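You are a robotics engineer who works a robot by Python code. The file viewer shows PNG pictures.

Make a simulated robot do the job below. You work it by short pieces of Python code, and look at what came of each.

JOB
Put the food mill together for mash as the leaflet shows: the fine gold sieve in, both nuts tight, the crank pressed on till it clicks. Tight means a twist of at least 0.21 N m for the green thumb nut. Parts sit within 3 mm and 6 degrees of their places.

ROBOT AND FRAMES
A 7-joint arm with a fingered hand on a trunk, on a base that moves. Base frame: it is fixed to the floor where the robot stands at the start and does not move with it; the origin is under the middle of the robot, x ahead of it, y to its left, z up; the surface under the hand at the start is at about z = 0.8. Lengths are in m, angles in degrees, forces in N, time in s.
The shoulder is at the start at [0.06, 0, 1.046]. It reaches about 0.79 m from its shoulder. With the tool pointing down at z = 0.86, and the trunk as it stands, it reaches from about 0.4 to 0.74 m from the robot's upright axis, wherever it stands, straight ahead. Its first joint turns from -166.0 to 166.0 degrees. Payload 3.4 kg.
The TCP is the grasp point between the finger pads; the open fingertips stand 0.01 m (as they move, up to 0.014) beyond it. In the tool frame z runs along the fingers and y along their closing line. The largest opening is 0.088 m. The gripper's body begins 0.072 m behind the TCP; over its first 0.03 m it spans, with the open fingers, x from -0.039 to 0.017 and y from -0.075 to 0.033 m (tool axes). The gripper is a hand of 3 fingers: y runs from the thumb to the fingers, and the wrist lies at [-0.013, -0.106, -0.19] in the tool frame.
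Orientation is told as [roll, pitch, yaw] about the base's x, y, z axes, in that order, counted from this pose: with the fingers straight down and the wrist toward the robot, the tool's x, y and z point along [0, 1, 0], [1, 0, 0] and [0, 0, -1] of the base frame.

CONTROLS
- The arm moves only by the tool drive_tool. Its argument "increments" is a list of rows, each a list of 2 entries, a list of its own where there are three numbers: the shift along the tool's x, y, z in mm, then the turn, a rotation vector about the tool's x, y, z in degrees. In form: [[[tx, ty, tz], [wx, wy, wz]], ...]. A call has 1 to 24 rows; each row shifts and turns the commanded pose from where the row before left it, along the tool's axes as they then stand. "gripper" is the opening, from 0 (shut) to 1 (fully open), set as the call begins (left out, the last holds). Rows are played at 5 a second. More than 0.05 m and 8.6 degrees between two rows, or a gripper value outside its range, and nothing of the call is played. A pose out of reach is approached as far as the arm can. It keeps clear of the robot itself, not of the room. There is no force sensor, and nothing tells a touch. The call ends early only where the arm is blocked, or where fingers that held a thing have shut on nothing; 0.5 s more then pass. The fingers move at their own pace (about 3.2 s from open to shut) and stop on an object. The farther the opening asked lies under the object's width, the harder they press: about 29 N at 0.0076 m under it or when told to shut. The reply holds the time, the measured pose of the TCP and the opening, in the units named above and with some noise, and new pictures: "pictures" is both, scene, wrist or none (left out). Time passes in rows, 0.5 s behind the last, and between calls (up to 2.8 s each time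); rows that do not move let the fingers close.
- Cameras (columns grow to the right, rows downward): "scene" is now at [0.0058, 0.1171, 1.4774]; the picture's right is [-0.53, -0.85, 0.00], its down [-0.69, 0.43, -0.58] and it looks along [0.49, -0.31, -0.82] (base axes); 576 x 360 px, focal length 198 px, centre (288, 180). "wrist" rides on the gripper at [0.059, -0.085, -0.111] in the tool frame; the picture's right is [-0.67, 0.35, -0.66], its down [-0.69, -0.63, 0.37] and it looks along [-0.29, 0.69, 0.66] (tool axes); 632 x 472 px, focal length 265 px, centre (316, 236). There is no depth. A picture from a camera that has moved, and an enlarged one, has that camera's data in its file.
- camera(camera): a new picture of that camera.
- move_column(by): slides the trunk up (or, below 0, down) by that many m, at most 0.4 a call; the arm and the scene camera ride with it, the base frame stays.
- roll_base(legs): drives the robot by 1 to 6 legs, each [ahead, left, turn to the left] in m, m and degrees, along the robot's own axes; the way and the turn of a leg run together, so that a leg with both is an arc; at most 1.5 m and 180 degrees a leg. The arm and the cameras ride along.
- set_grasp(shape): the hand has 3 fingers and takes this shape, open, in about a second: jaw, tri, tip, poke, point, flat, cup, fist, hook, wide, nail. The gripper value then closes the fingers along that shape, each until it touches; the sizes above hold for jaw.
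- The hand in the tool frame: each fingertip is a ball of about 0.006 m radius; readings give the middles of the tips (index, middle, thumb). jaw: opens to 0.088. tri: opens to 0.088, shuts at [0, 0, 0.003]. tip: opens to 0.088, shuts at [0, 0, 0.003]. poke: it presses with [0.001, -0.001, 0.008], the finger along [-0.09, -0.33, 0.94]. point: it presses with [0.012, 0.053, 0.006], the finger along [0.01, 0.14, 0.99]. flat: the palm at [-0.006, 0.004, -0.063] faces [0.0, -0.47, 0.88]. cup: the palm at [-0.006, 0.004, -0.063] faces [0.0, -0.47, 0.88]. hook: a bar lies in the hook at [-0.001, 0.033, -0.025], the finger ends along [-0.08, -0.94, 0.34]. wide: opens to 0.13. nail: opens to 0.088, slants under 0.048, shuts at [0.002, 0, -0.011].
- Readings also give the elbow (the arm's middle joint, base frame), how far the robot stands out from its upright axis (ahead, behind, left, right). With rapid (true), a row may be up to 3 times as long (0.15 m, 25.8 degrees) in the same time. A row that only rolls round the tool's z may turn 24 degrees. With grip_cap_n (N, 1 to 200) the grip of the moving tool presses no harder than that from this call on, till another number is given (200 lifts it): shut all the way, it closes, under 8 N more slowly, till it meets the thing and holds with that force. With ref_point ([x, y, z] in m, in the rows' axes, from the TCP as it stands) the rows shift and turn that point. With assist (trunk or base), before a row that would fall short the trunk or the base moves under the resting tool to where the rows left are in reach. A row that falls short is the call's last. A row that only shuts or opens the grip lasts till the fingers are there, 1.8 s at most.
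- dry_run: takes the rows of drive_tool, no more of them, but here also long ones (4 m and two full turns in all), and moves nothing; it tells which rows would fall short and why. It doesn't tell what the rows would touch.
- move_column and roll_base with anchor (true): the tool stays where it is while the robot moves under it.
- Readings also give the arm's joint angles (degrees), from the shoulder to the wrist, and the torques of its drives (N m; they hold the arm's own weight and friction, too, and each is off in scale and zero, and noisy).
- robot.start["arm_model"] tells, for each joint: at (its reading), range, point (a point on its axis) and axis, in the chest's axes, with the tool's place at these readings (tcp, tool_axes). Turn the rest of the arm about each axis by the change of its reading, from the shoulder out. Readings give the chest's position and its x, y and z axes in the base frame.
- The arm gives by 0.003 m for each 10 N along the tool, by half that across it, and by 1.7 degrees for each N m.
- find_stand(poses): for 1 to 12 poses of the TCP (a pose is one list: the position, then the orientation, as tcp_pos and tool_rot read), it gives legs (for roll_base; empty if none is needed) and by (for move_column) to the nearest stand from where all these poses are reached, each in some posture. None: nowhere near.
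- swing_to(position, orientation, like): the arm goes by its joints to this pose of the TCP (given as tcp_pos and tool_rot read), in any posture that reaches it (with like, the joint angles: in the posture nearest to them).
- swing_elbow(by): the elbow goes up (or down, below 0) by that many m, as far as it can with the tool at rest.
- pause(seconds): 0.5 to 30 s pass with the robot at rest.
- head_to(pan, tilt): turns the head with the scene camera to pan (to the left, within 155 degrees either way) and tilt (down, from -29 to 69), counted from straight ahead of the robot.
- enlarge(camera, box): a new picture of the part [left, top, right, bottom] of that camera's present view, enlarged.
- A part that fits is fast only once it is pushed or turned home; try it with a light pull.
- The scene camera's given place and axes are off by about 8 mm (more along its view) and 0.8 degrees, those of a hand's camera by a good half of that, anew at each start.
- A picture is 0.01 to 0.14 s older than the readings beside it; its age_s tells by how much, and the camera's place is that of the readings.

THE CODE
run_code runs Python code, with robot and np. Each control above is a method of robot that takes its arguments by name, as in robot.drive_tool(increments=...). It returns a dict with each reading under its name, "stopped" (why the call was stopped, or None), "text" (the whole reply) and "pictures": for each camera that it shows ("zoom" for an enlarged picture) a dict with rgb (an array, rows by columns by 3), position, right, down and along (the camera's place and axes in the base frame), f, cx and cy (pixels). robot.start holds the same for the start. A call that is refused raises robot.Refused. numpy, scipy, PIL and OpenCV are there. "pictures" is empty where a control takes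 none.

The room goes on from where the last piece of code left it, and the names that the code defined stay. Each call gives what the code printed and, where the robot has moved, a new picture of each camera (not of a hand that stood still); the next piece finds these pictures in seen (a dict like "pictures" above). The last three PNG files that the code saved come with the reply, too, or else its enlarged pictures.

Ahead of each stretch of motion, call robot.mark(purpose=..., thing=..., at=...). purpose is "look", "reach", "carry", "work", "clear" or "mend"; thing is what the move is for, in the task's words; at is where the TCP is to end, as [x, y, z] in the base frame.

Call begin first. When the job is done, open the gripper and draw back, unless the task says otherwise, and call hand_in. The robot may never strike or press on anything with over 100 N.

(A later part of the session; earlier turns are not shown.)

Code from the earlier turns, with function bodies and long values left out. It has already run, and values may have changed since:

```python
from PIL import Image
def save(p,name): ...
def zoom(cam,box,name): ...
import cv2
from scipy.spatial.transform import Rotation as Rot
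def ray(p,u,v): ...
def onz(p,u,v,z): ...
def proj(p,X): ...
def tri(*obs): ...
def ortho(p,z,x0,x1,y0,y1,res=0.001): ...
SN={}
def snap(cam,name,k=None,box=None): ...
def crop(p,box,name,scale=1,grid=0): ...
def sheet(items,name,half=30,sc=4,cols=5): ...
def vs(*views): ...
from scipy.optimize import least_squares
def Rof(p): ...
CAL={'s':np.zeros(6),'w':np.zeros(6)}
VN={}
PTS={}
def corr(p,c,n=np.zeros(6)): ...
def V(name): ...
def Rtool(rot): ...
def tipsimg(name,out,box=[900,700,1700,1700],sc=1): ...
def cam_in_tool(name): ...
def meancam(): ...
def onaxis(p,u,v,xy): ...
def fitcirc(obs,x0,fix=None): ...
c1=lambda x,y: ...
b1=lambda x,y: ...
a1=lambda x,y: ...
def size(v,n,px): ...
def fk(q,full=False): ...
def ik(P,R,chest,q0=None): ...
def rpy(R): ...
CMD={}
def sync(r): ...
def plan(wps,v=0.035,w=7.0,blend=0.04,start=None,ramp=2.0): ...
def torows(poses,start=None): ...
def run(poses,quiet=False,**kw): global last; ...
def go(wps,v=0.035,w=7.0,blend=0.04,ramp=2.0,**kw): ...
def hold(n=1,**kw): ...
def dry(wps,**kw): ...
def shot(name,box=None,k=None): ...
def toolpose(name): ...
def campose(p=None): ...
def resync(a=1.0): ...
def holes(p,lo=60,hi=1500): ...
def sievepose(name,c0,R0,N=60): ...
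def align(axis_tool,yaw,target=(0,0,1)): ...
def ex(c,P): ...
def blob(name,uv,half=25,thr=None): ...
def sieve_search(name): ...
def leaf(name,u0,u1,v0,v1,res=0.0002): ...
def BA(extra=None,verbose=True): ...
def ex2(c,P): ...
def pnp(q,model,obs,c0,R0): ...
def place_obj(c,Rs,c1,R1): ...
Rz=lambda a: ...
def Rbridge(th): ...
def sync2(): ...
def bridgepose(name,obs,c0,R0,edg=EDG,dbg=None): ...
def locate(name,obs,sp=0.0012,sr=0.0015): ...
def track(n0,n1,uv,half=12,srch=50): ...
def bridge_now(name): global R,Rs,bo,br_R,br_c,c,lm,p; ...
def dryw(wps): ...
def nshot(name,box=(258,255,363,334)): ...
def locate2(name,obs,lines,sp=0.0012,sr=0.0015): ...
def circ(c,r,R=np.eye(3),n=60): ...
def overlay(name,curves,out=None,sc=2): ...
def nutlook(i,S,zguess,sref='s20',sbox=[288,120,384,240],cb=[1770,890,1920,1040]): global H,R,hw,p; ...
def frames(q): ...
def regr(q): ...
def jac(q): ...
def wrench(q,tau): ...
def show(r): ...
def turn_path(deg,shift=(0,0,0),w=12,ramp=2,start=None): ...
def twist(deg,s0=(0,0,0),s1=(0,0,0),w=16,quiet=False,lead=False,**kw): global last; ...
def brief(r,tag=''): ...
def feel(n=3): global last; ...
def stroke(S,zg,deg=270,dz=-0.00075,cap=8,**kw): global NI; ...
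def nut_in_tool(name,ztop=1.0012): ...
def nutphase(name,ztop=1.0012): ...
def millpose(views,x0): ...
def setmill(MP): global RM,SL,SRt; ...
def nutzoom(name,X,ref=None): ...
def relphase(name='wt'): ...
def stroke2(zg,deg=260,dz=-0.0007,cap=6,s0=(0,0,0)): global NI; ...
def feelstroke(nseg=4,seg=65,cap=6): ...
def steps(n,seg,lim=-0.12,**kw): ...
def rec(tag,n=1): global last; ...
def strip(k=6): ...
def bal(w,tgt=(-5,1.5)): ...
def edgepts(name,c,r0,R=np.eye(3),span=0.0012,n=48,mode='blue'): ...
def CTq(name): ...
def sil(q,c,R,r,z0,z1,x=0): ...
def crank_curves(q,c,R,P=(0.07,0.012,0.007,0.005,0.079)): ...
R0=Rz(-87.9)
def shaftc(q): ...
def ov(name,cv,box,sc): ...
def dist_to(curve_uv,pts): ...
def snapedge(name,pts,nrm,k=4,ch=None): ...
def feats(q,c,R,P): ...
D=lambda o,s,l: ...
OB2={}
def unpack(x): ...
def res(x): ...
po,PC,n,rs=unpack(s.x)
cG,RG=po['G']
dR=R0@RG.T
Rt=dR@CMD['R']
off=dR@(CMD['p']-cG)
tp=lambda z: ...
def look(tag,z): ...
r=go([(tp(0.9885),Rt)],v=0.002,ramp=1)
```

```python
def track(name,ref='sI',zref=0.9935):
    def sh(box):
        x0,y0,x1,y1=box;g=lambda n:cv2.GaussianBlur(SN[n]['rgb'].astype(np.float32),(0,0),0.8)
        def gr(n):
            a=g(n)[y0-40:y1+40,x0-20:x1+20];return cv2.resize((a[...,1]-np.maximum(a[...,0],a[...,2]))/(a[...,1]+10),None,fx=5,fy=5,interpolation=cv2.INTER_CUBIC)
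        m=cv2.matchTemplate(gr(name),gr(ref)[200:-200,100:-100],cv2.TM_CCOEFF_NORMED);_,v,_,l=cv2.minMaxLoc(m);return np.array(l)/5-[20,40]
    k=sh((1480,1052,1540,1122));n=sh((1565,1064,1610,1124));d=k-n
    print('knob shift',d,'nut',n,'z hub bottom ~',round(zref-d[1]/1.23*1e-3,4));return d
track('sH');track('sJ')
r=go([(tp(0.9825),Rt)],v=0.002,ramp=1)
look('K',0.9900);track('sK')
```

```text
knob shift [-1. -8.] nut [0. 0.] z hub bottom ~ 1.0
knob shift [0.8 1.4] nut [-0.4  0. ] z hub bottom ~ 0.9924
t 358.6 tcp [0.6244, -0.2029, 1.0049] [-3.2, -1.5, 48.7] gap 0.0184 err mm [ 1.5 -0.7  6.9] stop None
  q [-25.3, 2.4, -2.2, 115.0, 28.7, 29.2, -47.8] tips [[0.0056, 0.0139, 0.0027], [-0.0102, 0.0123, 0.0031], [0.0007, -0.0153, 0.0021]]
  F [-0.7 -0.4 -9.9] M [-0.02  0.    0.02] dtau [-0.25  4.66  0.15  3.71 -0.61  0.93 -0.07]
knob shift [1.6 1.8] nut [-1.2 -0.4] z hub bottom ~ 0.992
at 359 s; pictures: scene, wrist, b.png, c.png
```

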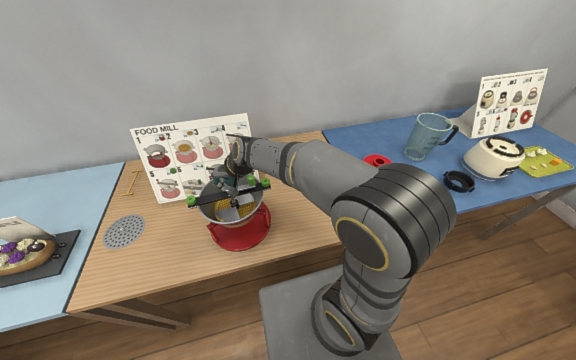

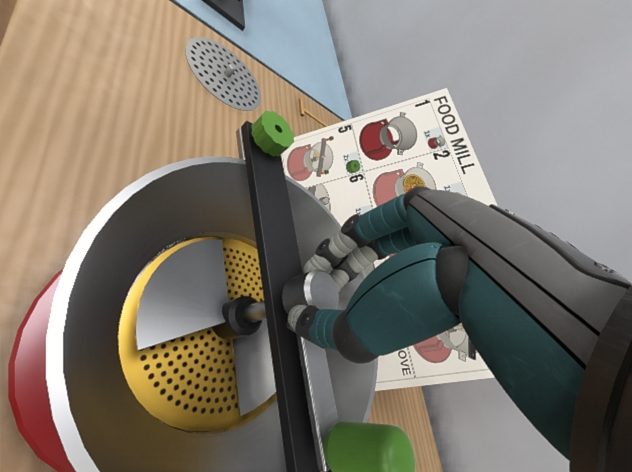

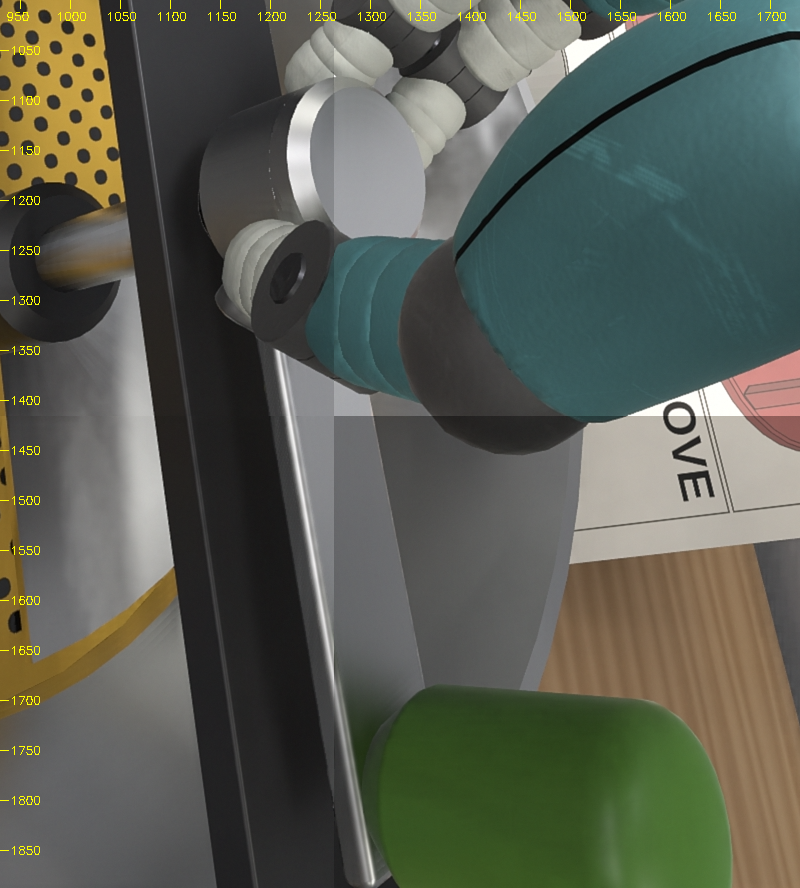

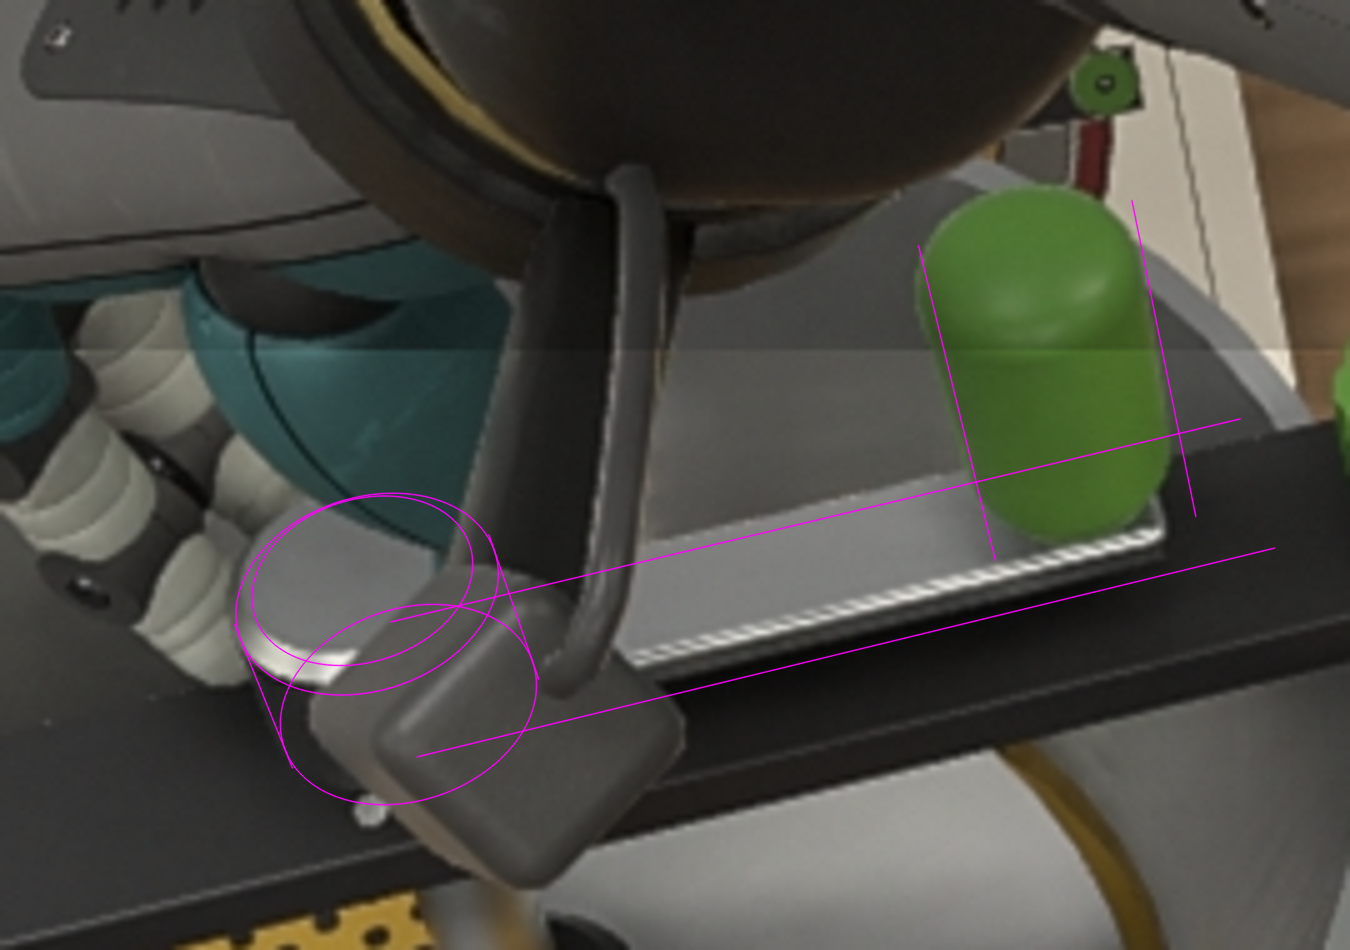

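```python
r=go([(tp(0.9755),Rt)],v=0.002,ramp=1,grip_cap_n=24,gripper=0.11)
look('L',0.9900);track('sL')
```

```text
t 360.0 tcp [0.6234, -0.2014, 1.0028] [-3.2, -1.9, 49.0] gap 0.0187 err mm [ 0.5  0.8 11.8] stop None
  q [-25.2, 2.6, -2.0, 115.5, 29.7, 28.3, -49.0] tips [[0.002, 0.0142, 0.0029], [-0.0084, 0.013, 0.0041], [-0.0009, -0.0173, 0.0022]]
  F [ -2.4  -5.9 -16.5] M [-0.04  0.01 -0.1 ] dtau [ 1.75  7.95 -1.24  7.01 -1.62  1.68 -0.13]
knob shift [2.8 1.4] nut [-1. -1.] z hub bottom ~ 0.9924
at 360 s; pictures: scene, wrist, b.png, c.png
```

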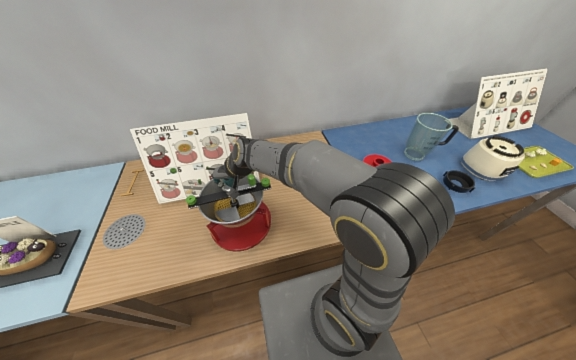

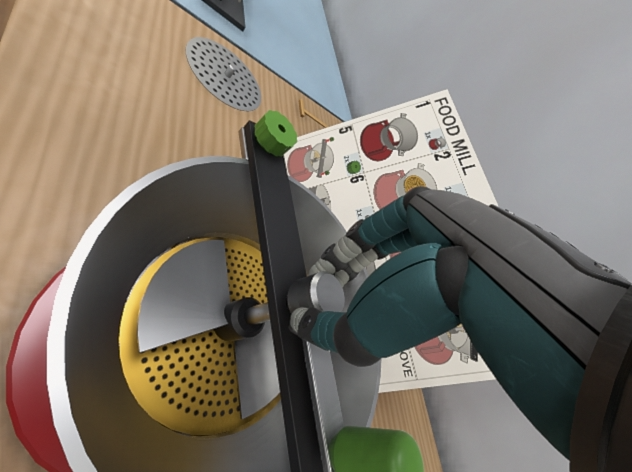

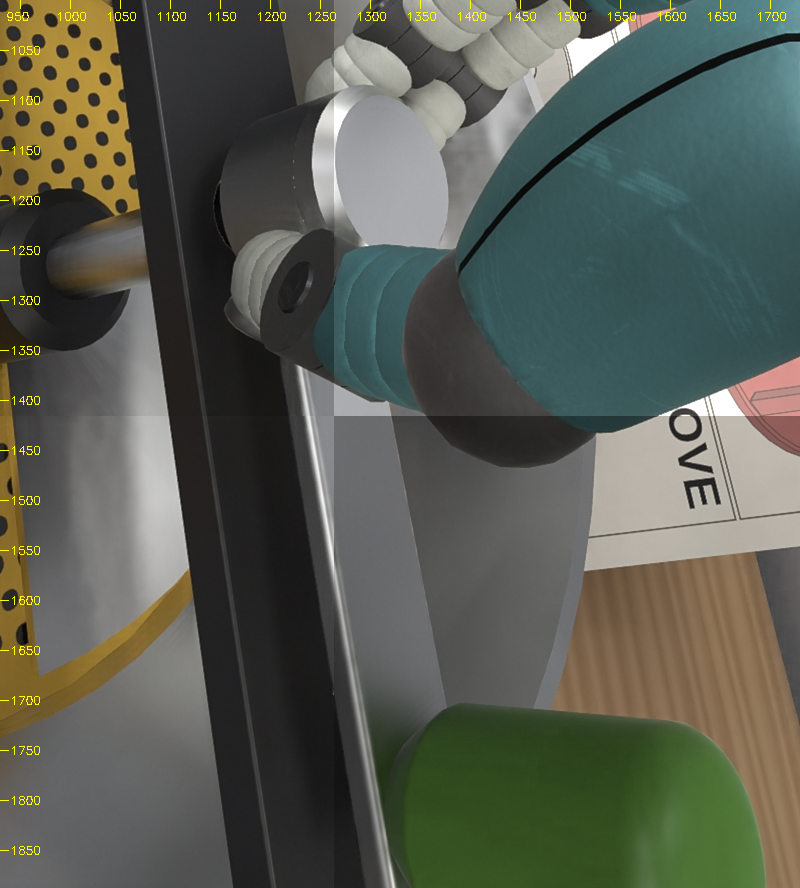

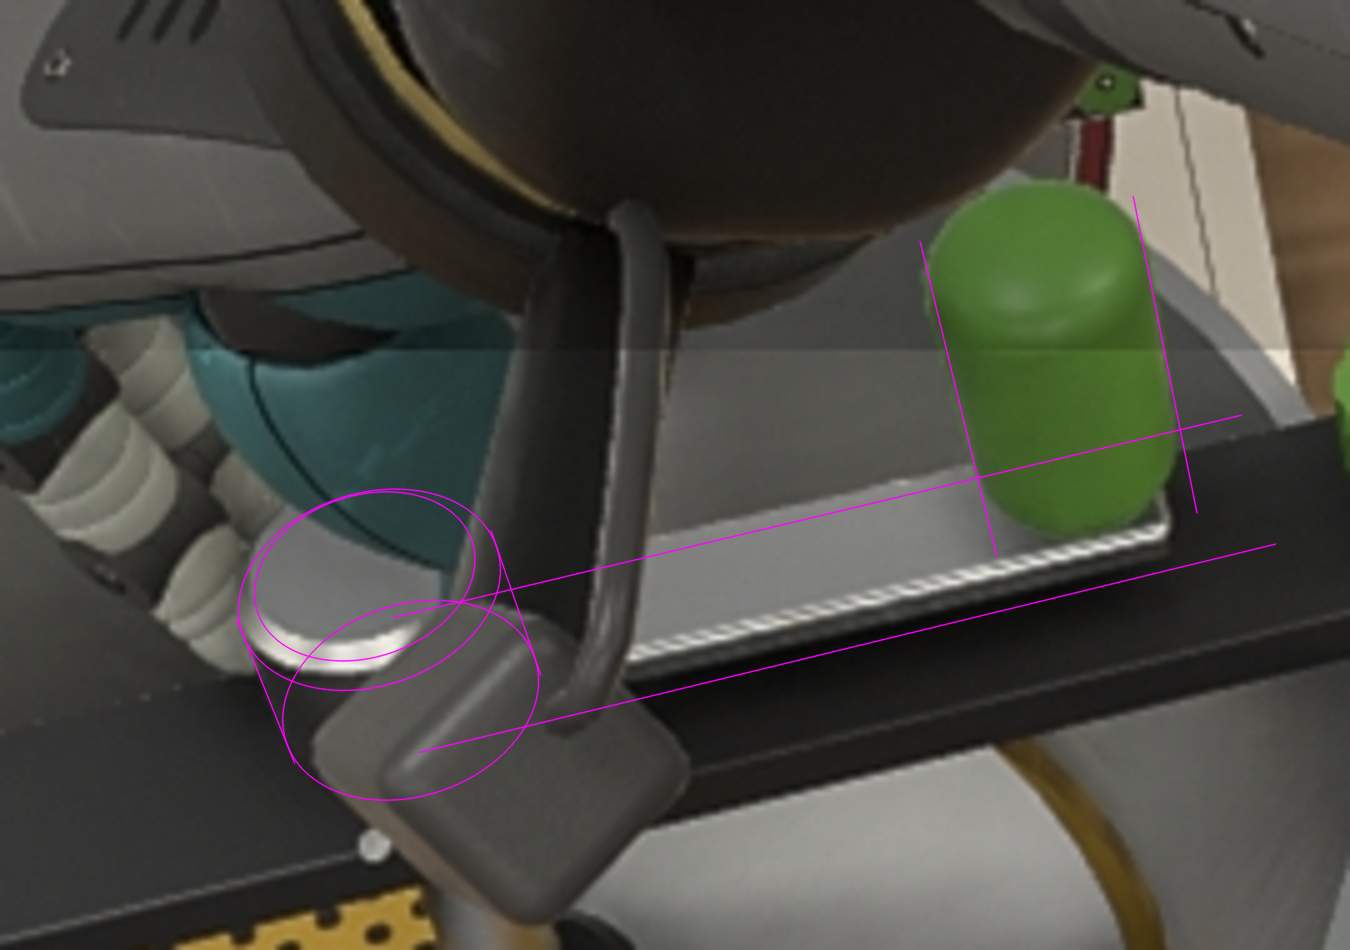

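```python
shot('sL2',box=(180,160,290,235));shot('wL2',box=(100,220,440,472))
r=go([(tp(0.9935),Rt)],v=0.005,ramp=1.5,grip_cap_n=14)
look('M',0.9950);track('sM')
shot('sM2',box=(180,160,290,235));shot('wM2',box=(100,220,440,472))
Image.fromarray(np.hstack([crop(SN[k],(440,900,1440,1800),None,0.75,100) for k in ['wL2','wM2']])).save('a.png')
Image.fromarray(np.hstack([crop(SN[k],(1270,1030,1570,1360),None,2.5,20) for k in ['sL2','sM2']])).save('b.png')
```

```text
t 361.7 tcp [0.6245, -0.2023, 1.0086] [-2.8, -1.2, 48.8] gap 0.0185 err mm [ 1.6 -0.1 -0.4] stop None
  q [-25.2, 2.1, -2.1, 114.5, 27.9, 30.2, -46.9] tips [[0.006, 0.0129, 0.0028], [-0.0089, 0.0141, 0.0039], [0.0002, -0.0166, 0.0019]]
  F [0.5 1.  0.3] M [-0.02 -0.01 -0.04] dtau [-0.81 -0.27  0.35 -0.43 -0.04 -0.16  0.05]
knob shift [ 2.6 -3.4] nut [0. 0.] z hub bottom ~ 0.9963
at 362 s; pictures: scene, wrist, c.png, a.png, b.png
```

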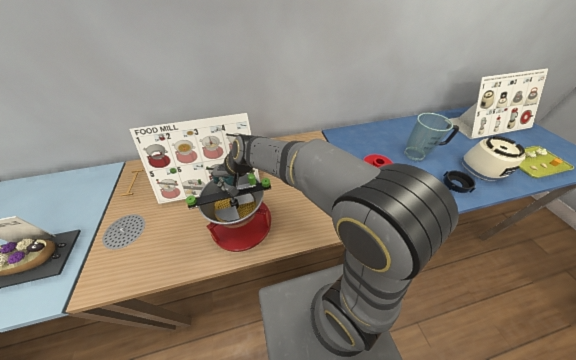

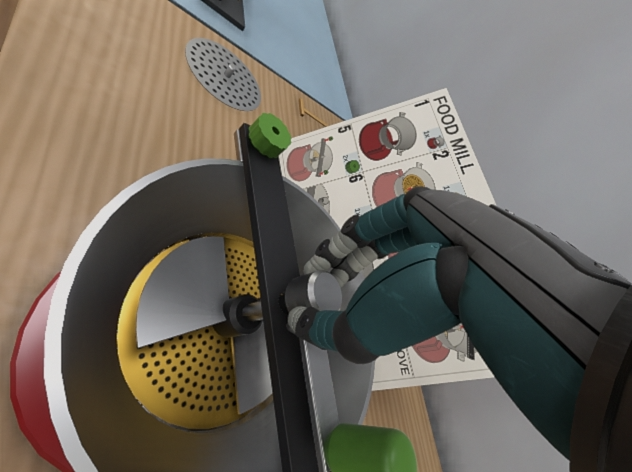

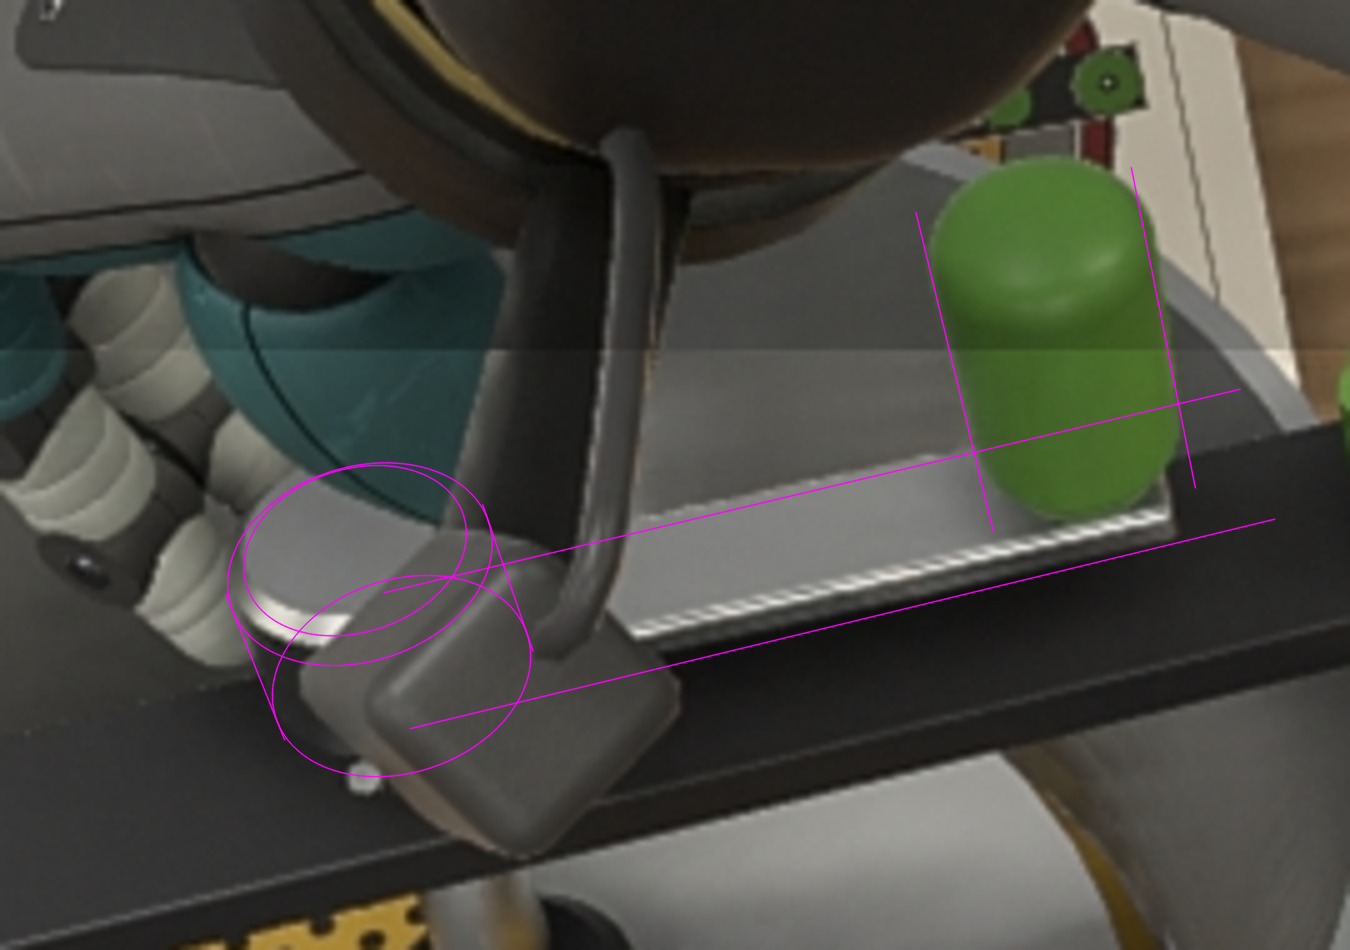

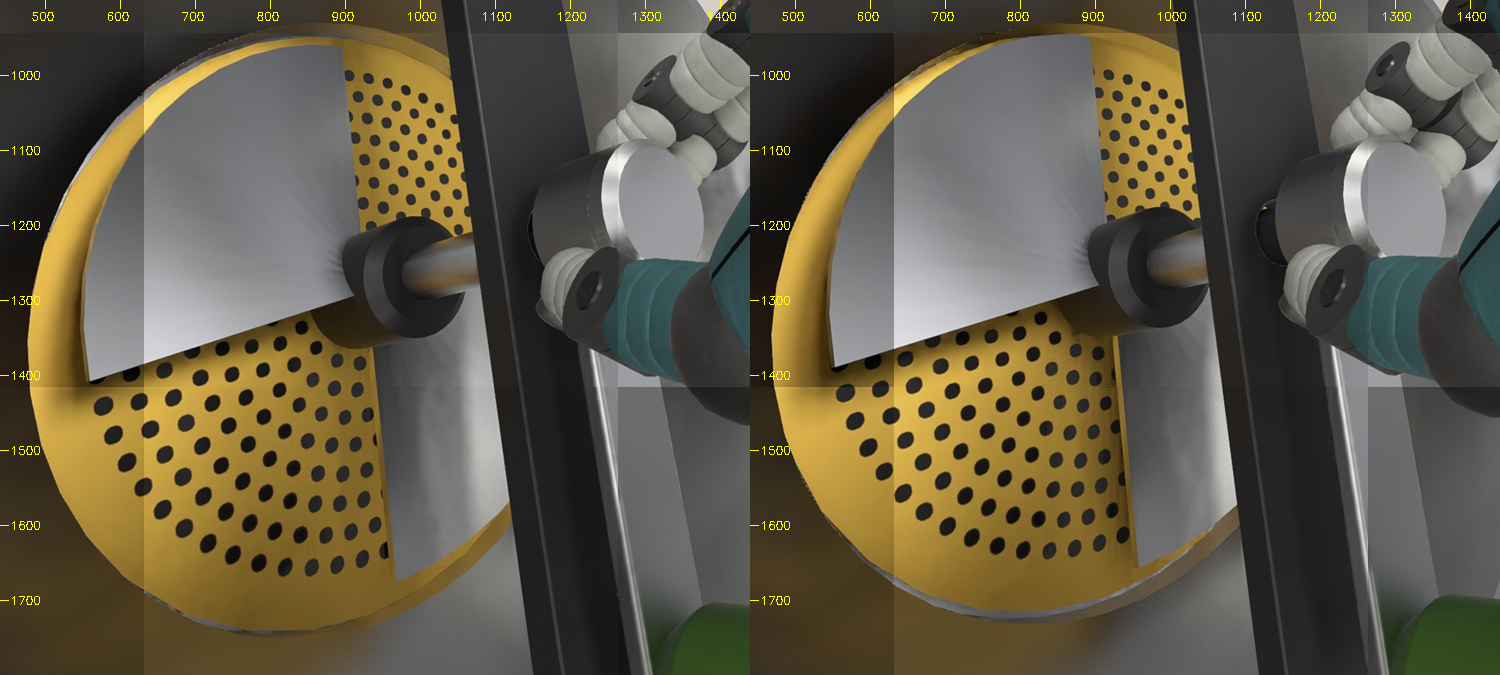

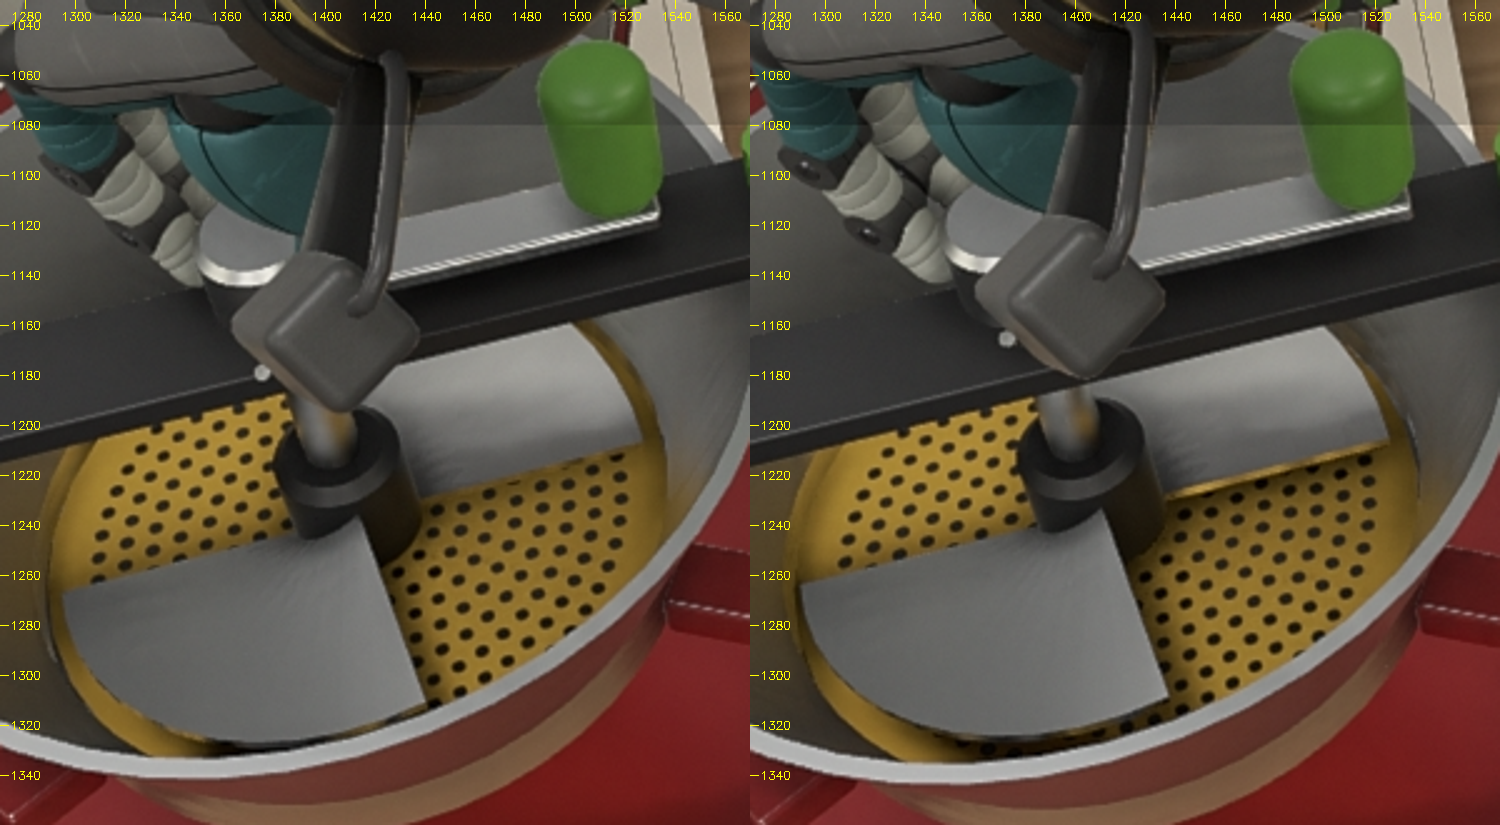

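```python
def rectify(name,u0,u1,v0,v1,res=0.0001):
    ex=PTS['ltr']-PTS['ltl'];ey=PTS['lbl']-PTS['ltl'];W,H=np.linalg.norm(ex),np.linalg.norm(ey)
    U,Vv=np.meshgrid(np.arange(u0,u1,res),np.arange(v0,v1,res));X=PTS['ltl']+U[...,None]*ex/W+Vv[...,None]*ey/H
    uv=proj(V(name),X.reshape(-1,3)).reshape(*U.shape,2).astype(np.float32)-0.5
    return cv2.remap(SN[name]['rgb'],uv[...,0],uv[...,1],cv2.INTER_CUBIC)
ts=[]
for k in SN:
    if SN[k]['rgb'].shape[0]<1000: continue
    try: im=rectify(k,0.2,0.325,0.16,0.3,0.0008)
    except Exception as e: continue
    if im.mean()>100: cv2.putText(im,k,(2,14),0,0.5,(255,0,0),1);ts.append(im)
ts+=[ts[0]*0]*(-len(ts)%9);Image.fromarray(np.vstack([np.hstack(ts[i:i+9]) for i in range(0,len(ts),9)])).save('a.png')
```

```text
at 362 s; pictures: a.png
```

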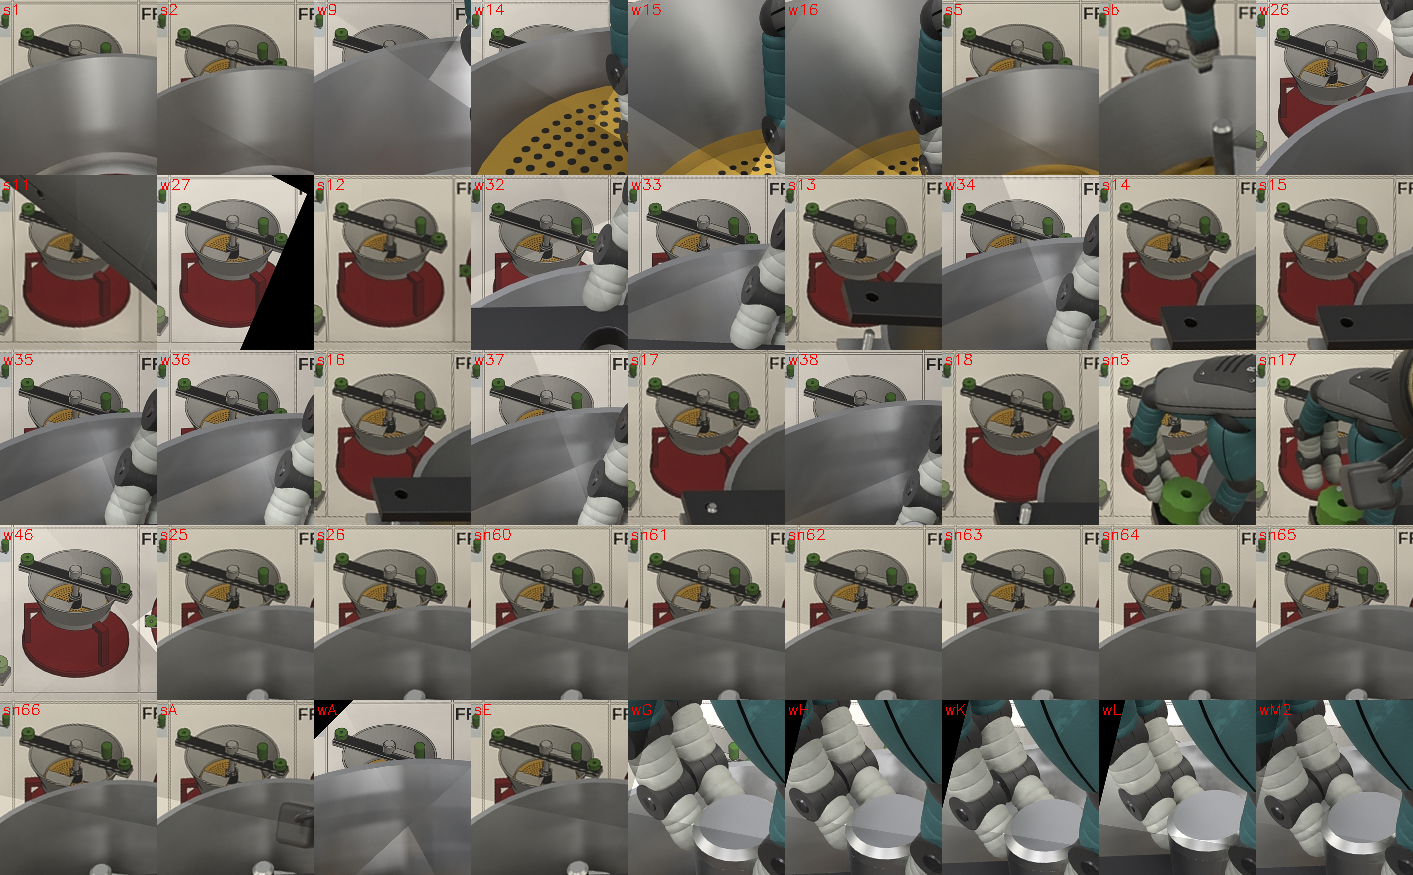

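```python
for k,f in [('w46','a.png'),('wA','b.png')]:
    im=rectify(k,0.21,0.312,0.172,0.232,0.00007);crop({'rgb':im},(0,0,im.shape[1],im.shape[0]),f,1,100)
```

```text
at 362 s; pictures: a.png, b.png
```

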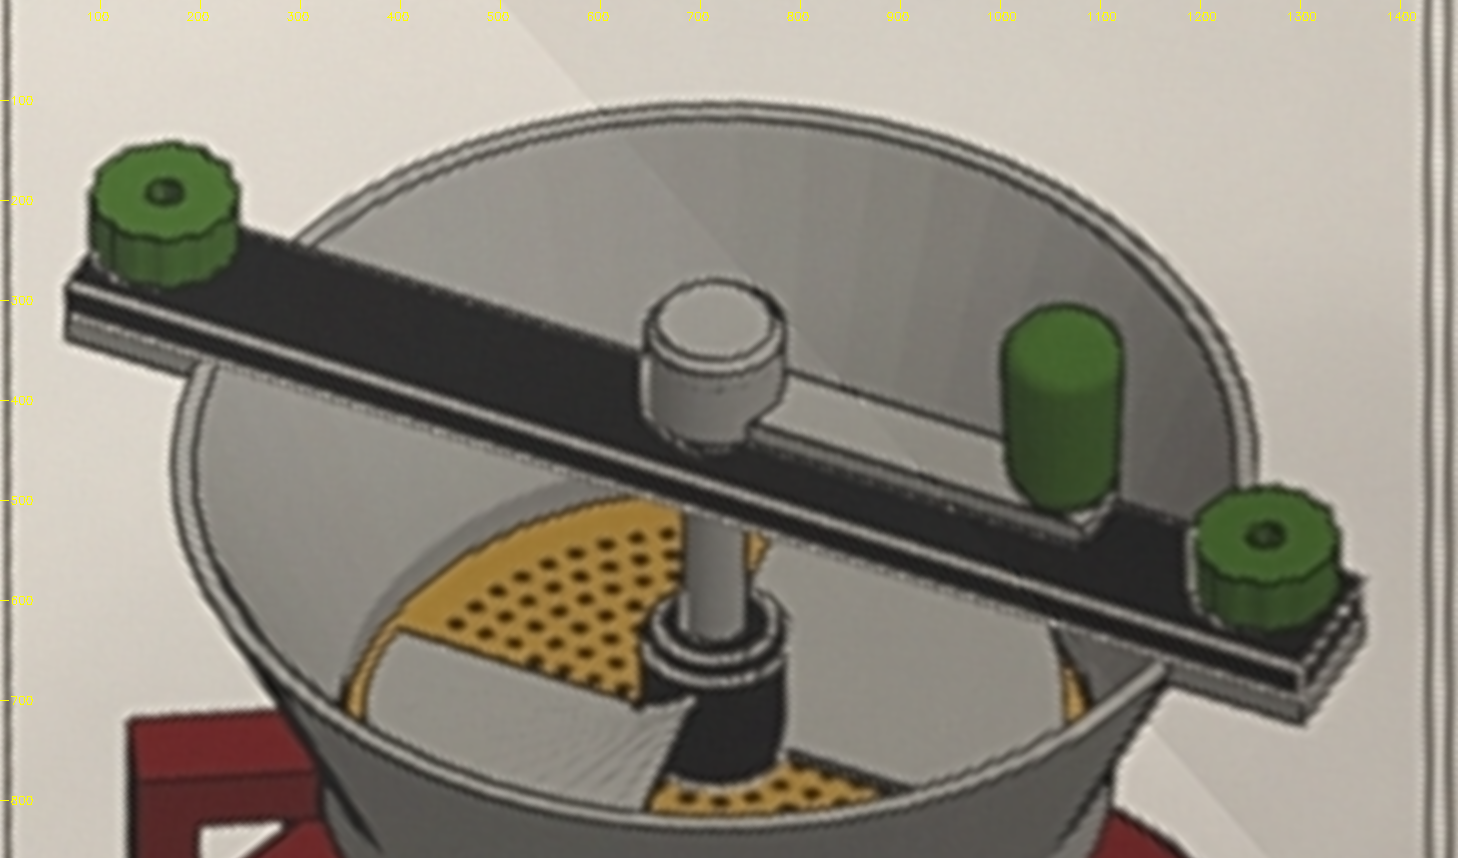

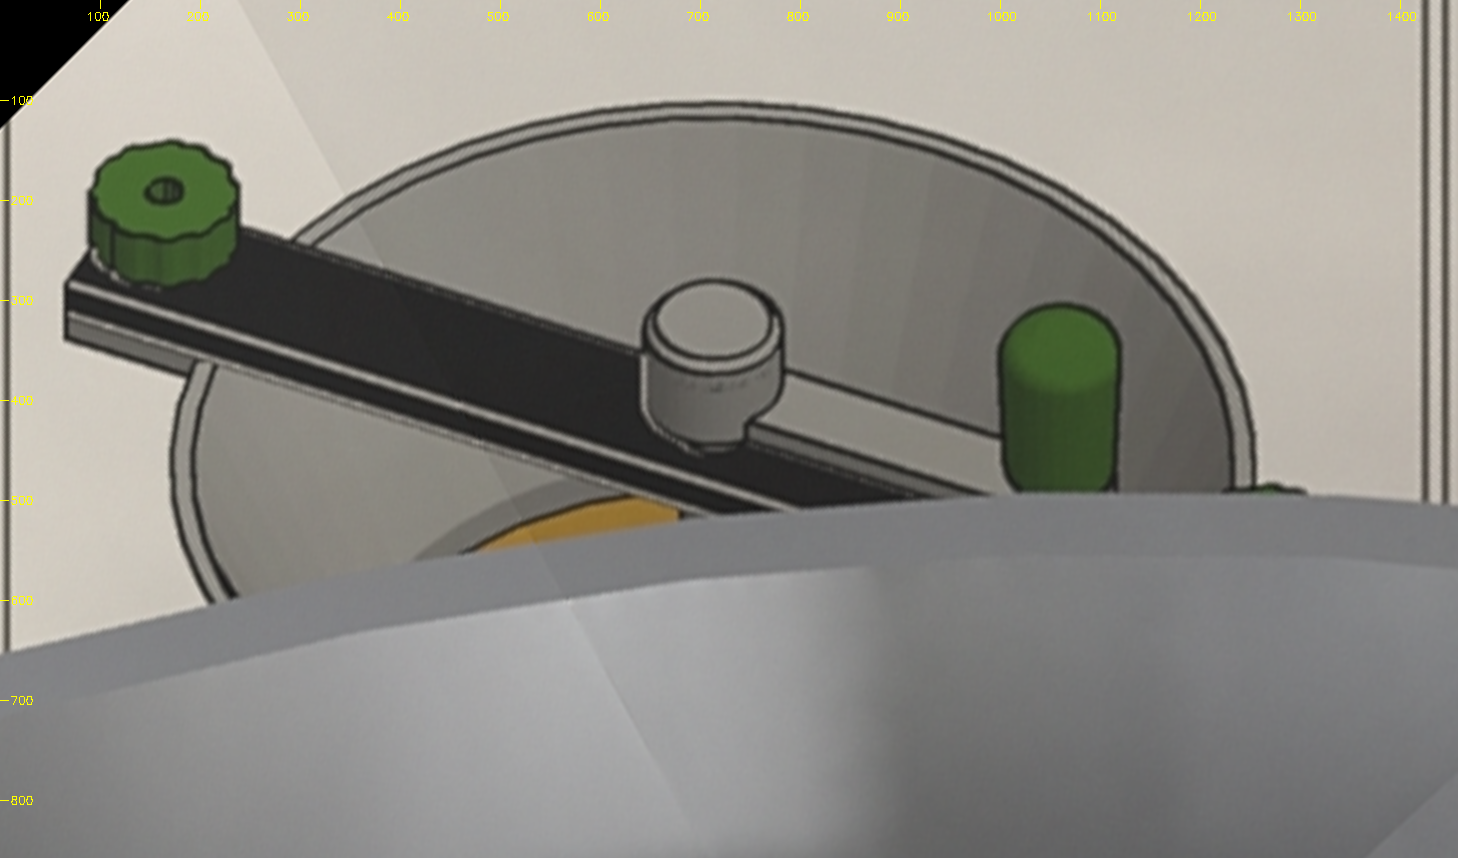

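```python
shot('wM3');shot('sM3',box=(110,100,300,280))
robot.mark(purpose='work',thing='crank',at=tp(0.9865).tolist())
r=go([(tp(0.9865),Rt)],v=0.003,ramp=1.5)
shot('wN3');shot('sN3',box=(110,100,300,280));track('sN3')
robot.mark(purpose='clear',thing='crank',at=tp(0.9865).tolist())
hold(1,gripper=0.5)
shot('wO');shot('sO',box=(110,100,300,280));track('sO')
Image.fromarray(np.hstack([crop(SN[k],(440,880,1740,1888),None,0.6,100) for k in ['wN3','wO']])).save('a.png')
Image.fromarray(np.hstack([crop(SN[k],(1270,1030,1570,1360),None,2.5,20) for k in ['sN3','sO']])).save('b.png')
```

```text
t 362.8 tcp [0.6229, -0.2028, 1.0041] [-2.9, -1.1, 48.9] gap 0.0188 err mm [ 0.  -0.6  2.1] stop None
  q [-25.2, 2.3, -2.0, 115.2, 28.6, 29.3, -47.7] tips [[0.006, 0.0129, 0.0028], [-0.0089, 0.0141, 0.0039], [0.0002, -0.0166, 0.0019]]
  F [ 0.3 -0.  -0.5] M [-0.   -0.01  0.  ] dtau [-0.01 -0.13  0.    0.35 -0.06 -0.08 -0.02]
knob shift [2.6 2.4] nut [0.2 0. ] z hub bottom ~ 0.9915
t 364.2 tcp [0.623, -0.2033, 1.0038] [-2.9, -1.2, 48.8] gap 0.0433 err mm [ 0.1 -1.1  1.8] stop None
  q [-25.1, 2.4, -2.0, 115.2, 28.6, 29.3, -47.8] tips [[0.0047, 0.028, 0.0029], [-0.0103, 0.028, 0.0036], [0.0001, -0.0289, 0.0017]]
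  F [-0.2 -0.2 -0.7] M [-0.01 -0.   -0.02] dtau [-0.11  0.33  0.01  0.26 -0.11  0.08  0.01]
knob shift [1.2 3.8] nut [0. 0.] z hub bottom ~ 0.9904
at 364 s; pictures: scene, wrist, a.png, b.png
```

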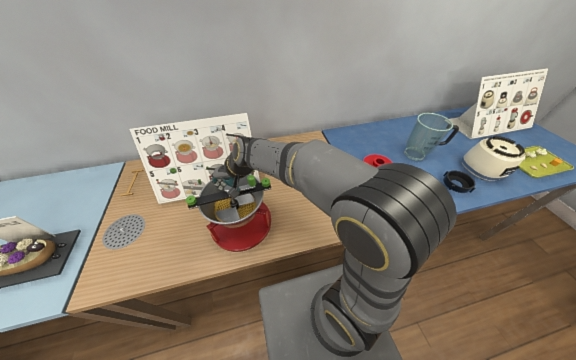

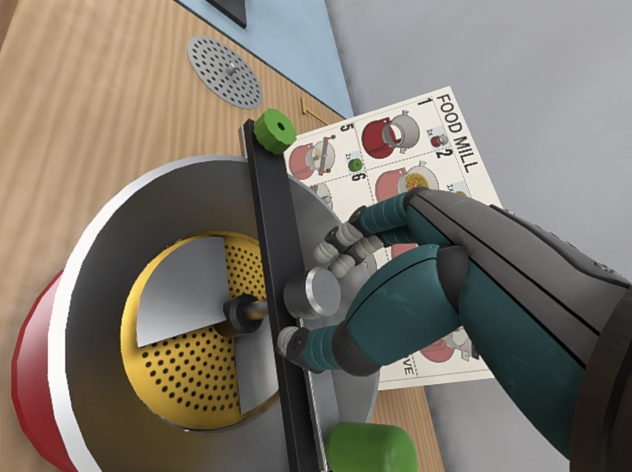

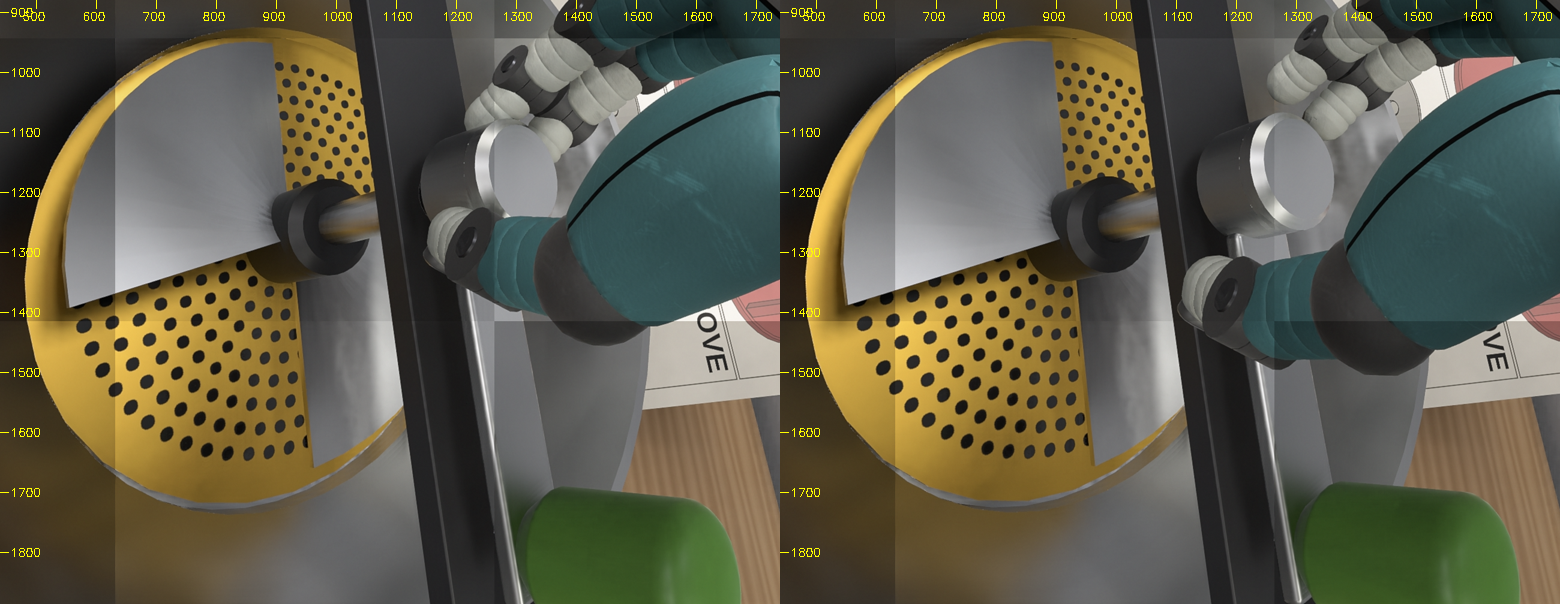

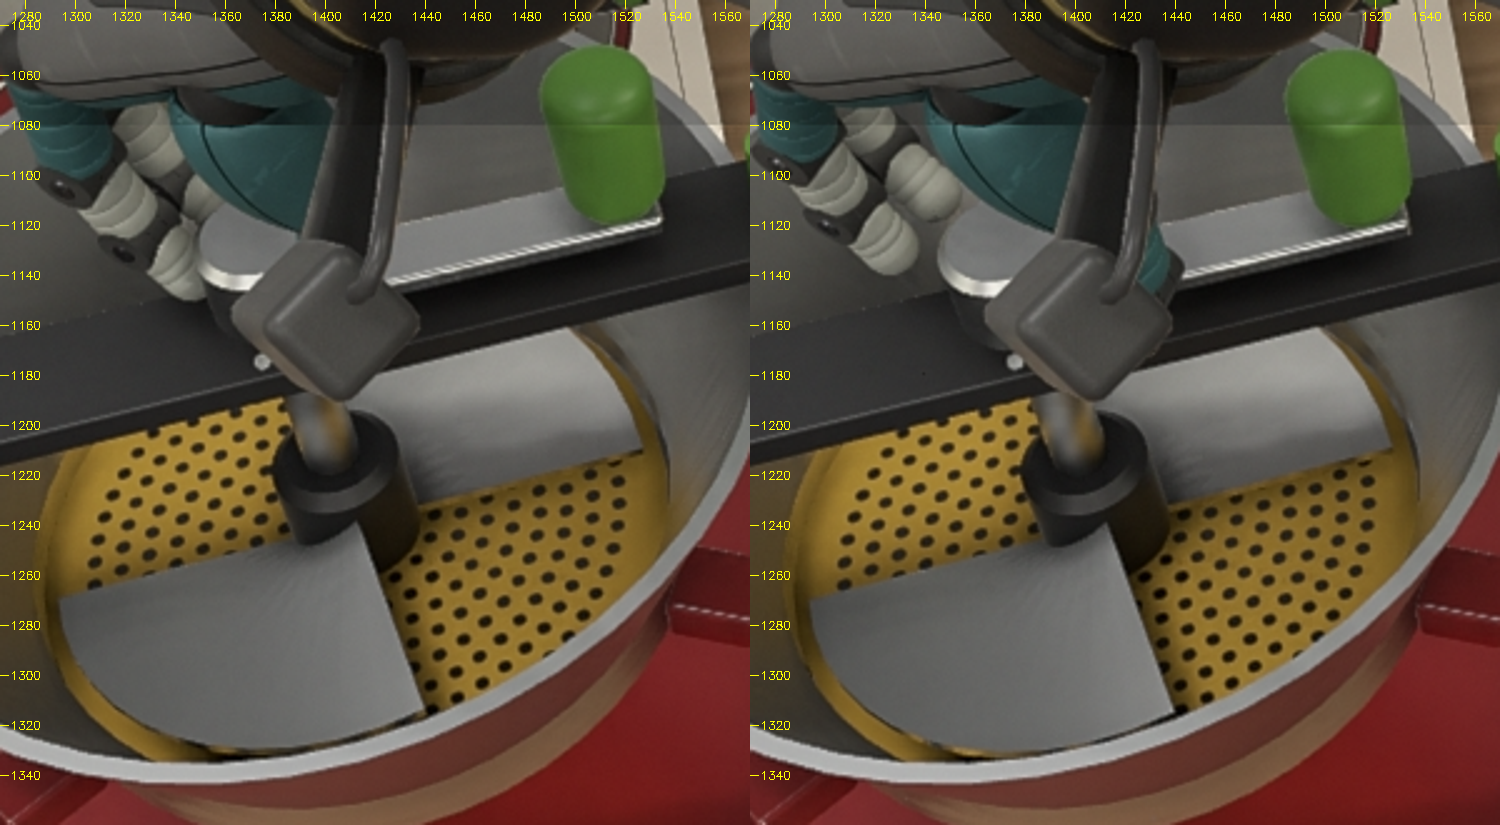

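```python
def autoloc(name,ref,names,half=14,srch=14):
    obs={}
    for n in names:
        a=proj(V(ref),PTS[n]);b=proj(corr(SN[name],CAL[name[0]]),PTS[n])
        if n in('nL','nR'): obs[n]=blob(name,b,12 if name[0]=='s' else 34,thr=62);continue
        g=lambda k,u,h:cv2.resize(cv2.getRectSubPix(SN[k]['rgb'],(2*h+1,2*h+1),(float(u[0]-0.5),float(u[1]-0.5))).astype(np.float32).mean(2),None,fx=4,fy=4,interpolation=cv2.INTER_CUBIC)
        m=cv2.matchTemplate(g(name,b,half+srch),g(ref,a,half),cv2.TM_CCOEFF_NORMED);l=cv2.minMaxLoc(m)[3];obs[n]=b+np.array(l)/4-srch
    locate(name,obs);return obs
for t in ['M3','N3','O']:
    autoloc('s'+t,'sG',['gpin','ltl','ltr','lbl','nL','nR']);autoloc('w'+t,'wG',['gpin','ltl','nL'],half=20)
# model-space parameters of the sample points picked in G
def param(v):
    F=feats(V(v),cG,RG,PC);out=[]
    for k,pts in OB2[v]:
        X=F[k];Xd=np.array([np.interp(np.linspace(0,len(X)-1,600),np.arange(len(X)),X[:,j]) for j in range(3)]).T;uv=proj(V(v),Xd)
        out.append((k,[min(598,np.argmin(np.linalg.norm(uv-p_,axis=1))) for p_ in pts]))
    return out
PA={'w':param('wG'),'s':[a for a in param('sG') if a[0][0] in 'kfn']}
def crankfit(t,c,R):
    for k in (9,6,4,3):
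        O=[]
        for cam in 'ws':
            v=cam+t;F=feats(V(v),c,R,PC)
            for f,idx in PA[cam]:
                X=F[f];Xd=np.array([np.interp(np.linspace(0,len(X)-1,600),np.arange(len(X)),X[:,j]) for j in range(3)]).T;uv=proj(V(v),Xd)
                O.append((v,f,snapedge(v,uv[idx],[[-(uv[i+1]-uv[i])[1],(uv[i+1]-uv[i])[0]] for i in idx],k if cam=='w' else max(1.5,k/3))))
        def f_(x):
            Rr=Rot.from_rotvec(x[3:]).as_matrix()@R;Fs={v:feats(V(v),c+x[:3],Rr,PC) for v in('w'+t,'s'+t)}
            return np.concatenate([dist_to(proj(V(v),Fs[v][f]),p_)*(1 if v[0]=='w' else 2) for v,f,p_ in O])
        s=least_squares(f_,np.zeros(6),x_scale=1e-3,loss='cauchy',f_scale=1.5);c=c+s.x[:3];R=Rot.from_rotvec(s.x[3:]).as_matrix()@R
    print(t,'bottom',c,'axis deg',np.round(np.degrees(R[:2,2]),2),'az',round(np.degrees(np.arctan2(R[1,0],R[0,0])),2),'med',np.median(np.abs(s.fun)));return c,R
CR={'O':crankfit('O',np.array([0.6244,-0.2033,0.9915]),R0),'N3':crankfit('N3',np.array([0.6250,-0.2042,0.992]),Rot.from_rotvec([0.015,0.008,0]).as_matrix()@R0),'M3':crankfit('M3',np.array([0.6250,-0.2042,0.997]),Rot.from_rotvec([0.025,0.008,0]).as_matrix()@R0)}
Image.fromarray(np.hstack([ov('w'+t,list(feats(V('w'+t),*CR[t],PC).values()),(1100,1040,1700,1888),0.9) for t in CR])).save('a.png')
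Image.fromarray(np.vstack([ov('s'+t,list(feats(V('s'+t),*CR[t],PC).values()),(1330,1035,1560,1175),3) for t in CR])).save('b.png')
```

```text
view sM3 [-0.  -0.1 -0.2] [ 0.03  0.02 -0.01] [-0.2  0.   0.1 -0.1 -0.   0.1 -0.  -0.   0.1  0.  -0.1 -0. ]
view wM3 [ 0.5 -0.2 -0.1] [ 0.11 -0.04 -0.02] [ 0.4 -0.4 -0.1 -0.  -0.1  0.2]
view sN3 [ 0.  -0.1 -0.3] [ 0.02  0.02 -0.01] [-0.   0.   0.1 -0.1  0.   0.1 -0.1 -0.   0.1 -0.  -0.1 -0. ]
view wN3 [ 1.4 -0.8 -0.8] [0.15 0.02 0.  ] [ 0.5 -0.8 -0.2  0.1 -0.1  0.3]
view sO [-0.1 -0.2 -0.3] [ 0.02  0.01 -0.  ] [-0.  -0.  -0.1 -0.1  0.   0.2 -0.1 -0.   0.2  0.  -0.  -0. ]
view wO [ 1.  -0.8 -0.9] [ 0.16  0.01 -0.03] [ 0.6 -0.7 -0.2  0.2 -0.1  0.3]
O bottom [ 0.6254 -0.2021  0.9908] axis deg [-0.62 -0.37] az -87.95 med 0.4635508219383787
N3 bottom [ 0.6261 -0.2029  0.9915] axis deg [ 0.25 -0.74] az -88.0 med 0.5164298357603667
M3 bottom [ 0.6271 -0.2037  0.9954] axis deg [ 0.78 -0.73] az -88.35 med 0.46452989412092704
at 364 s; pictures: a.png, b.png
```

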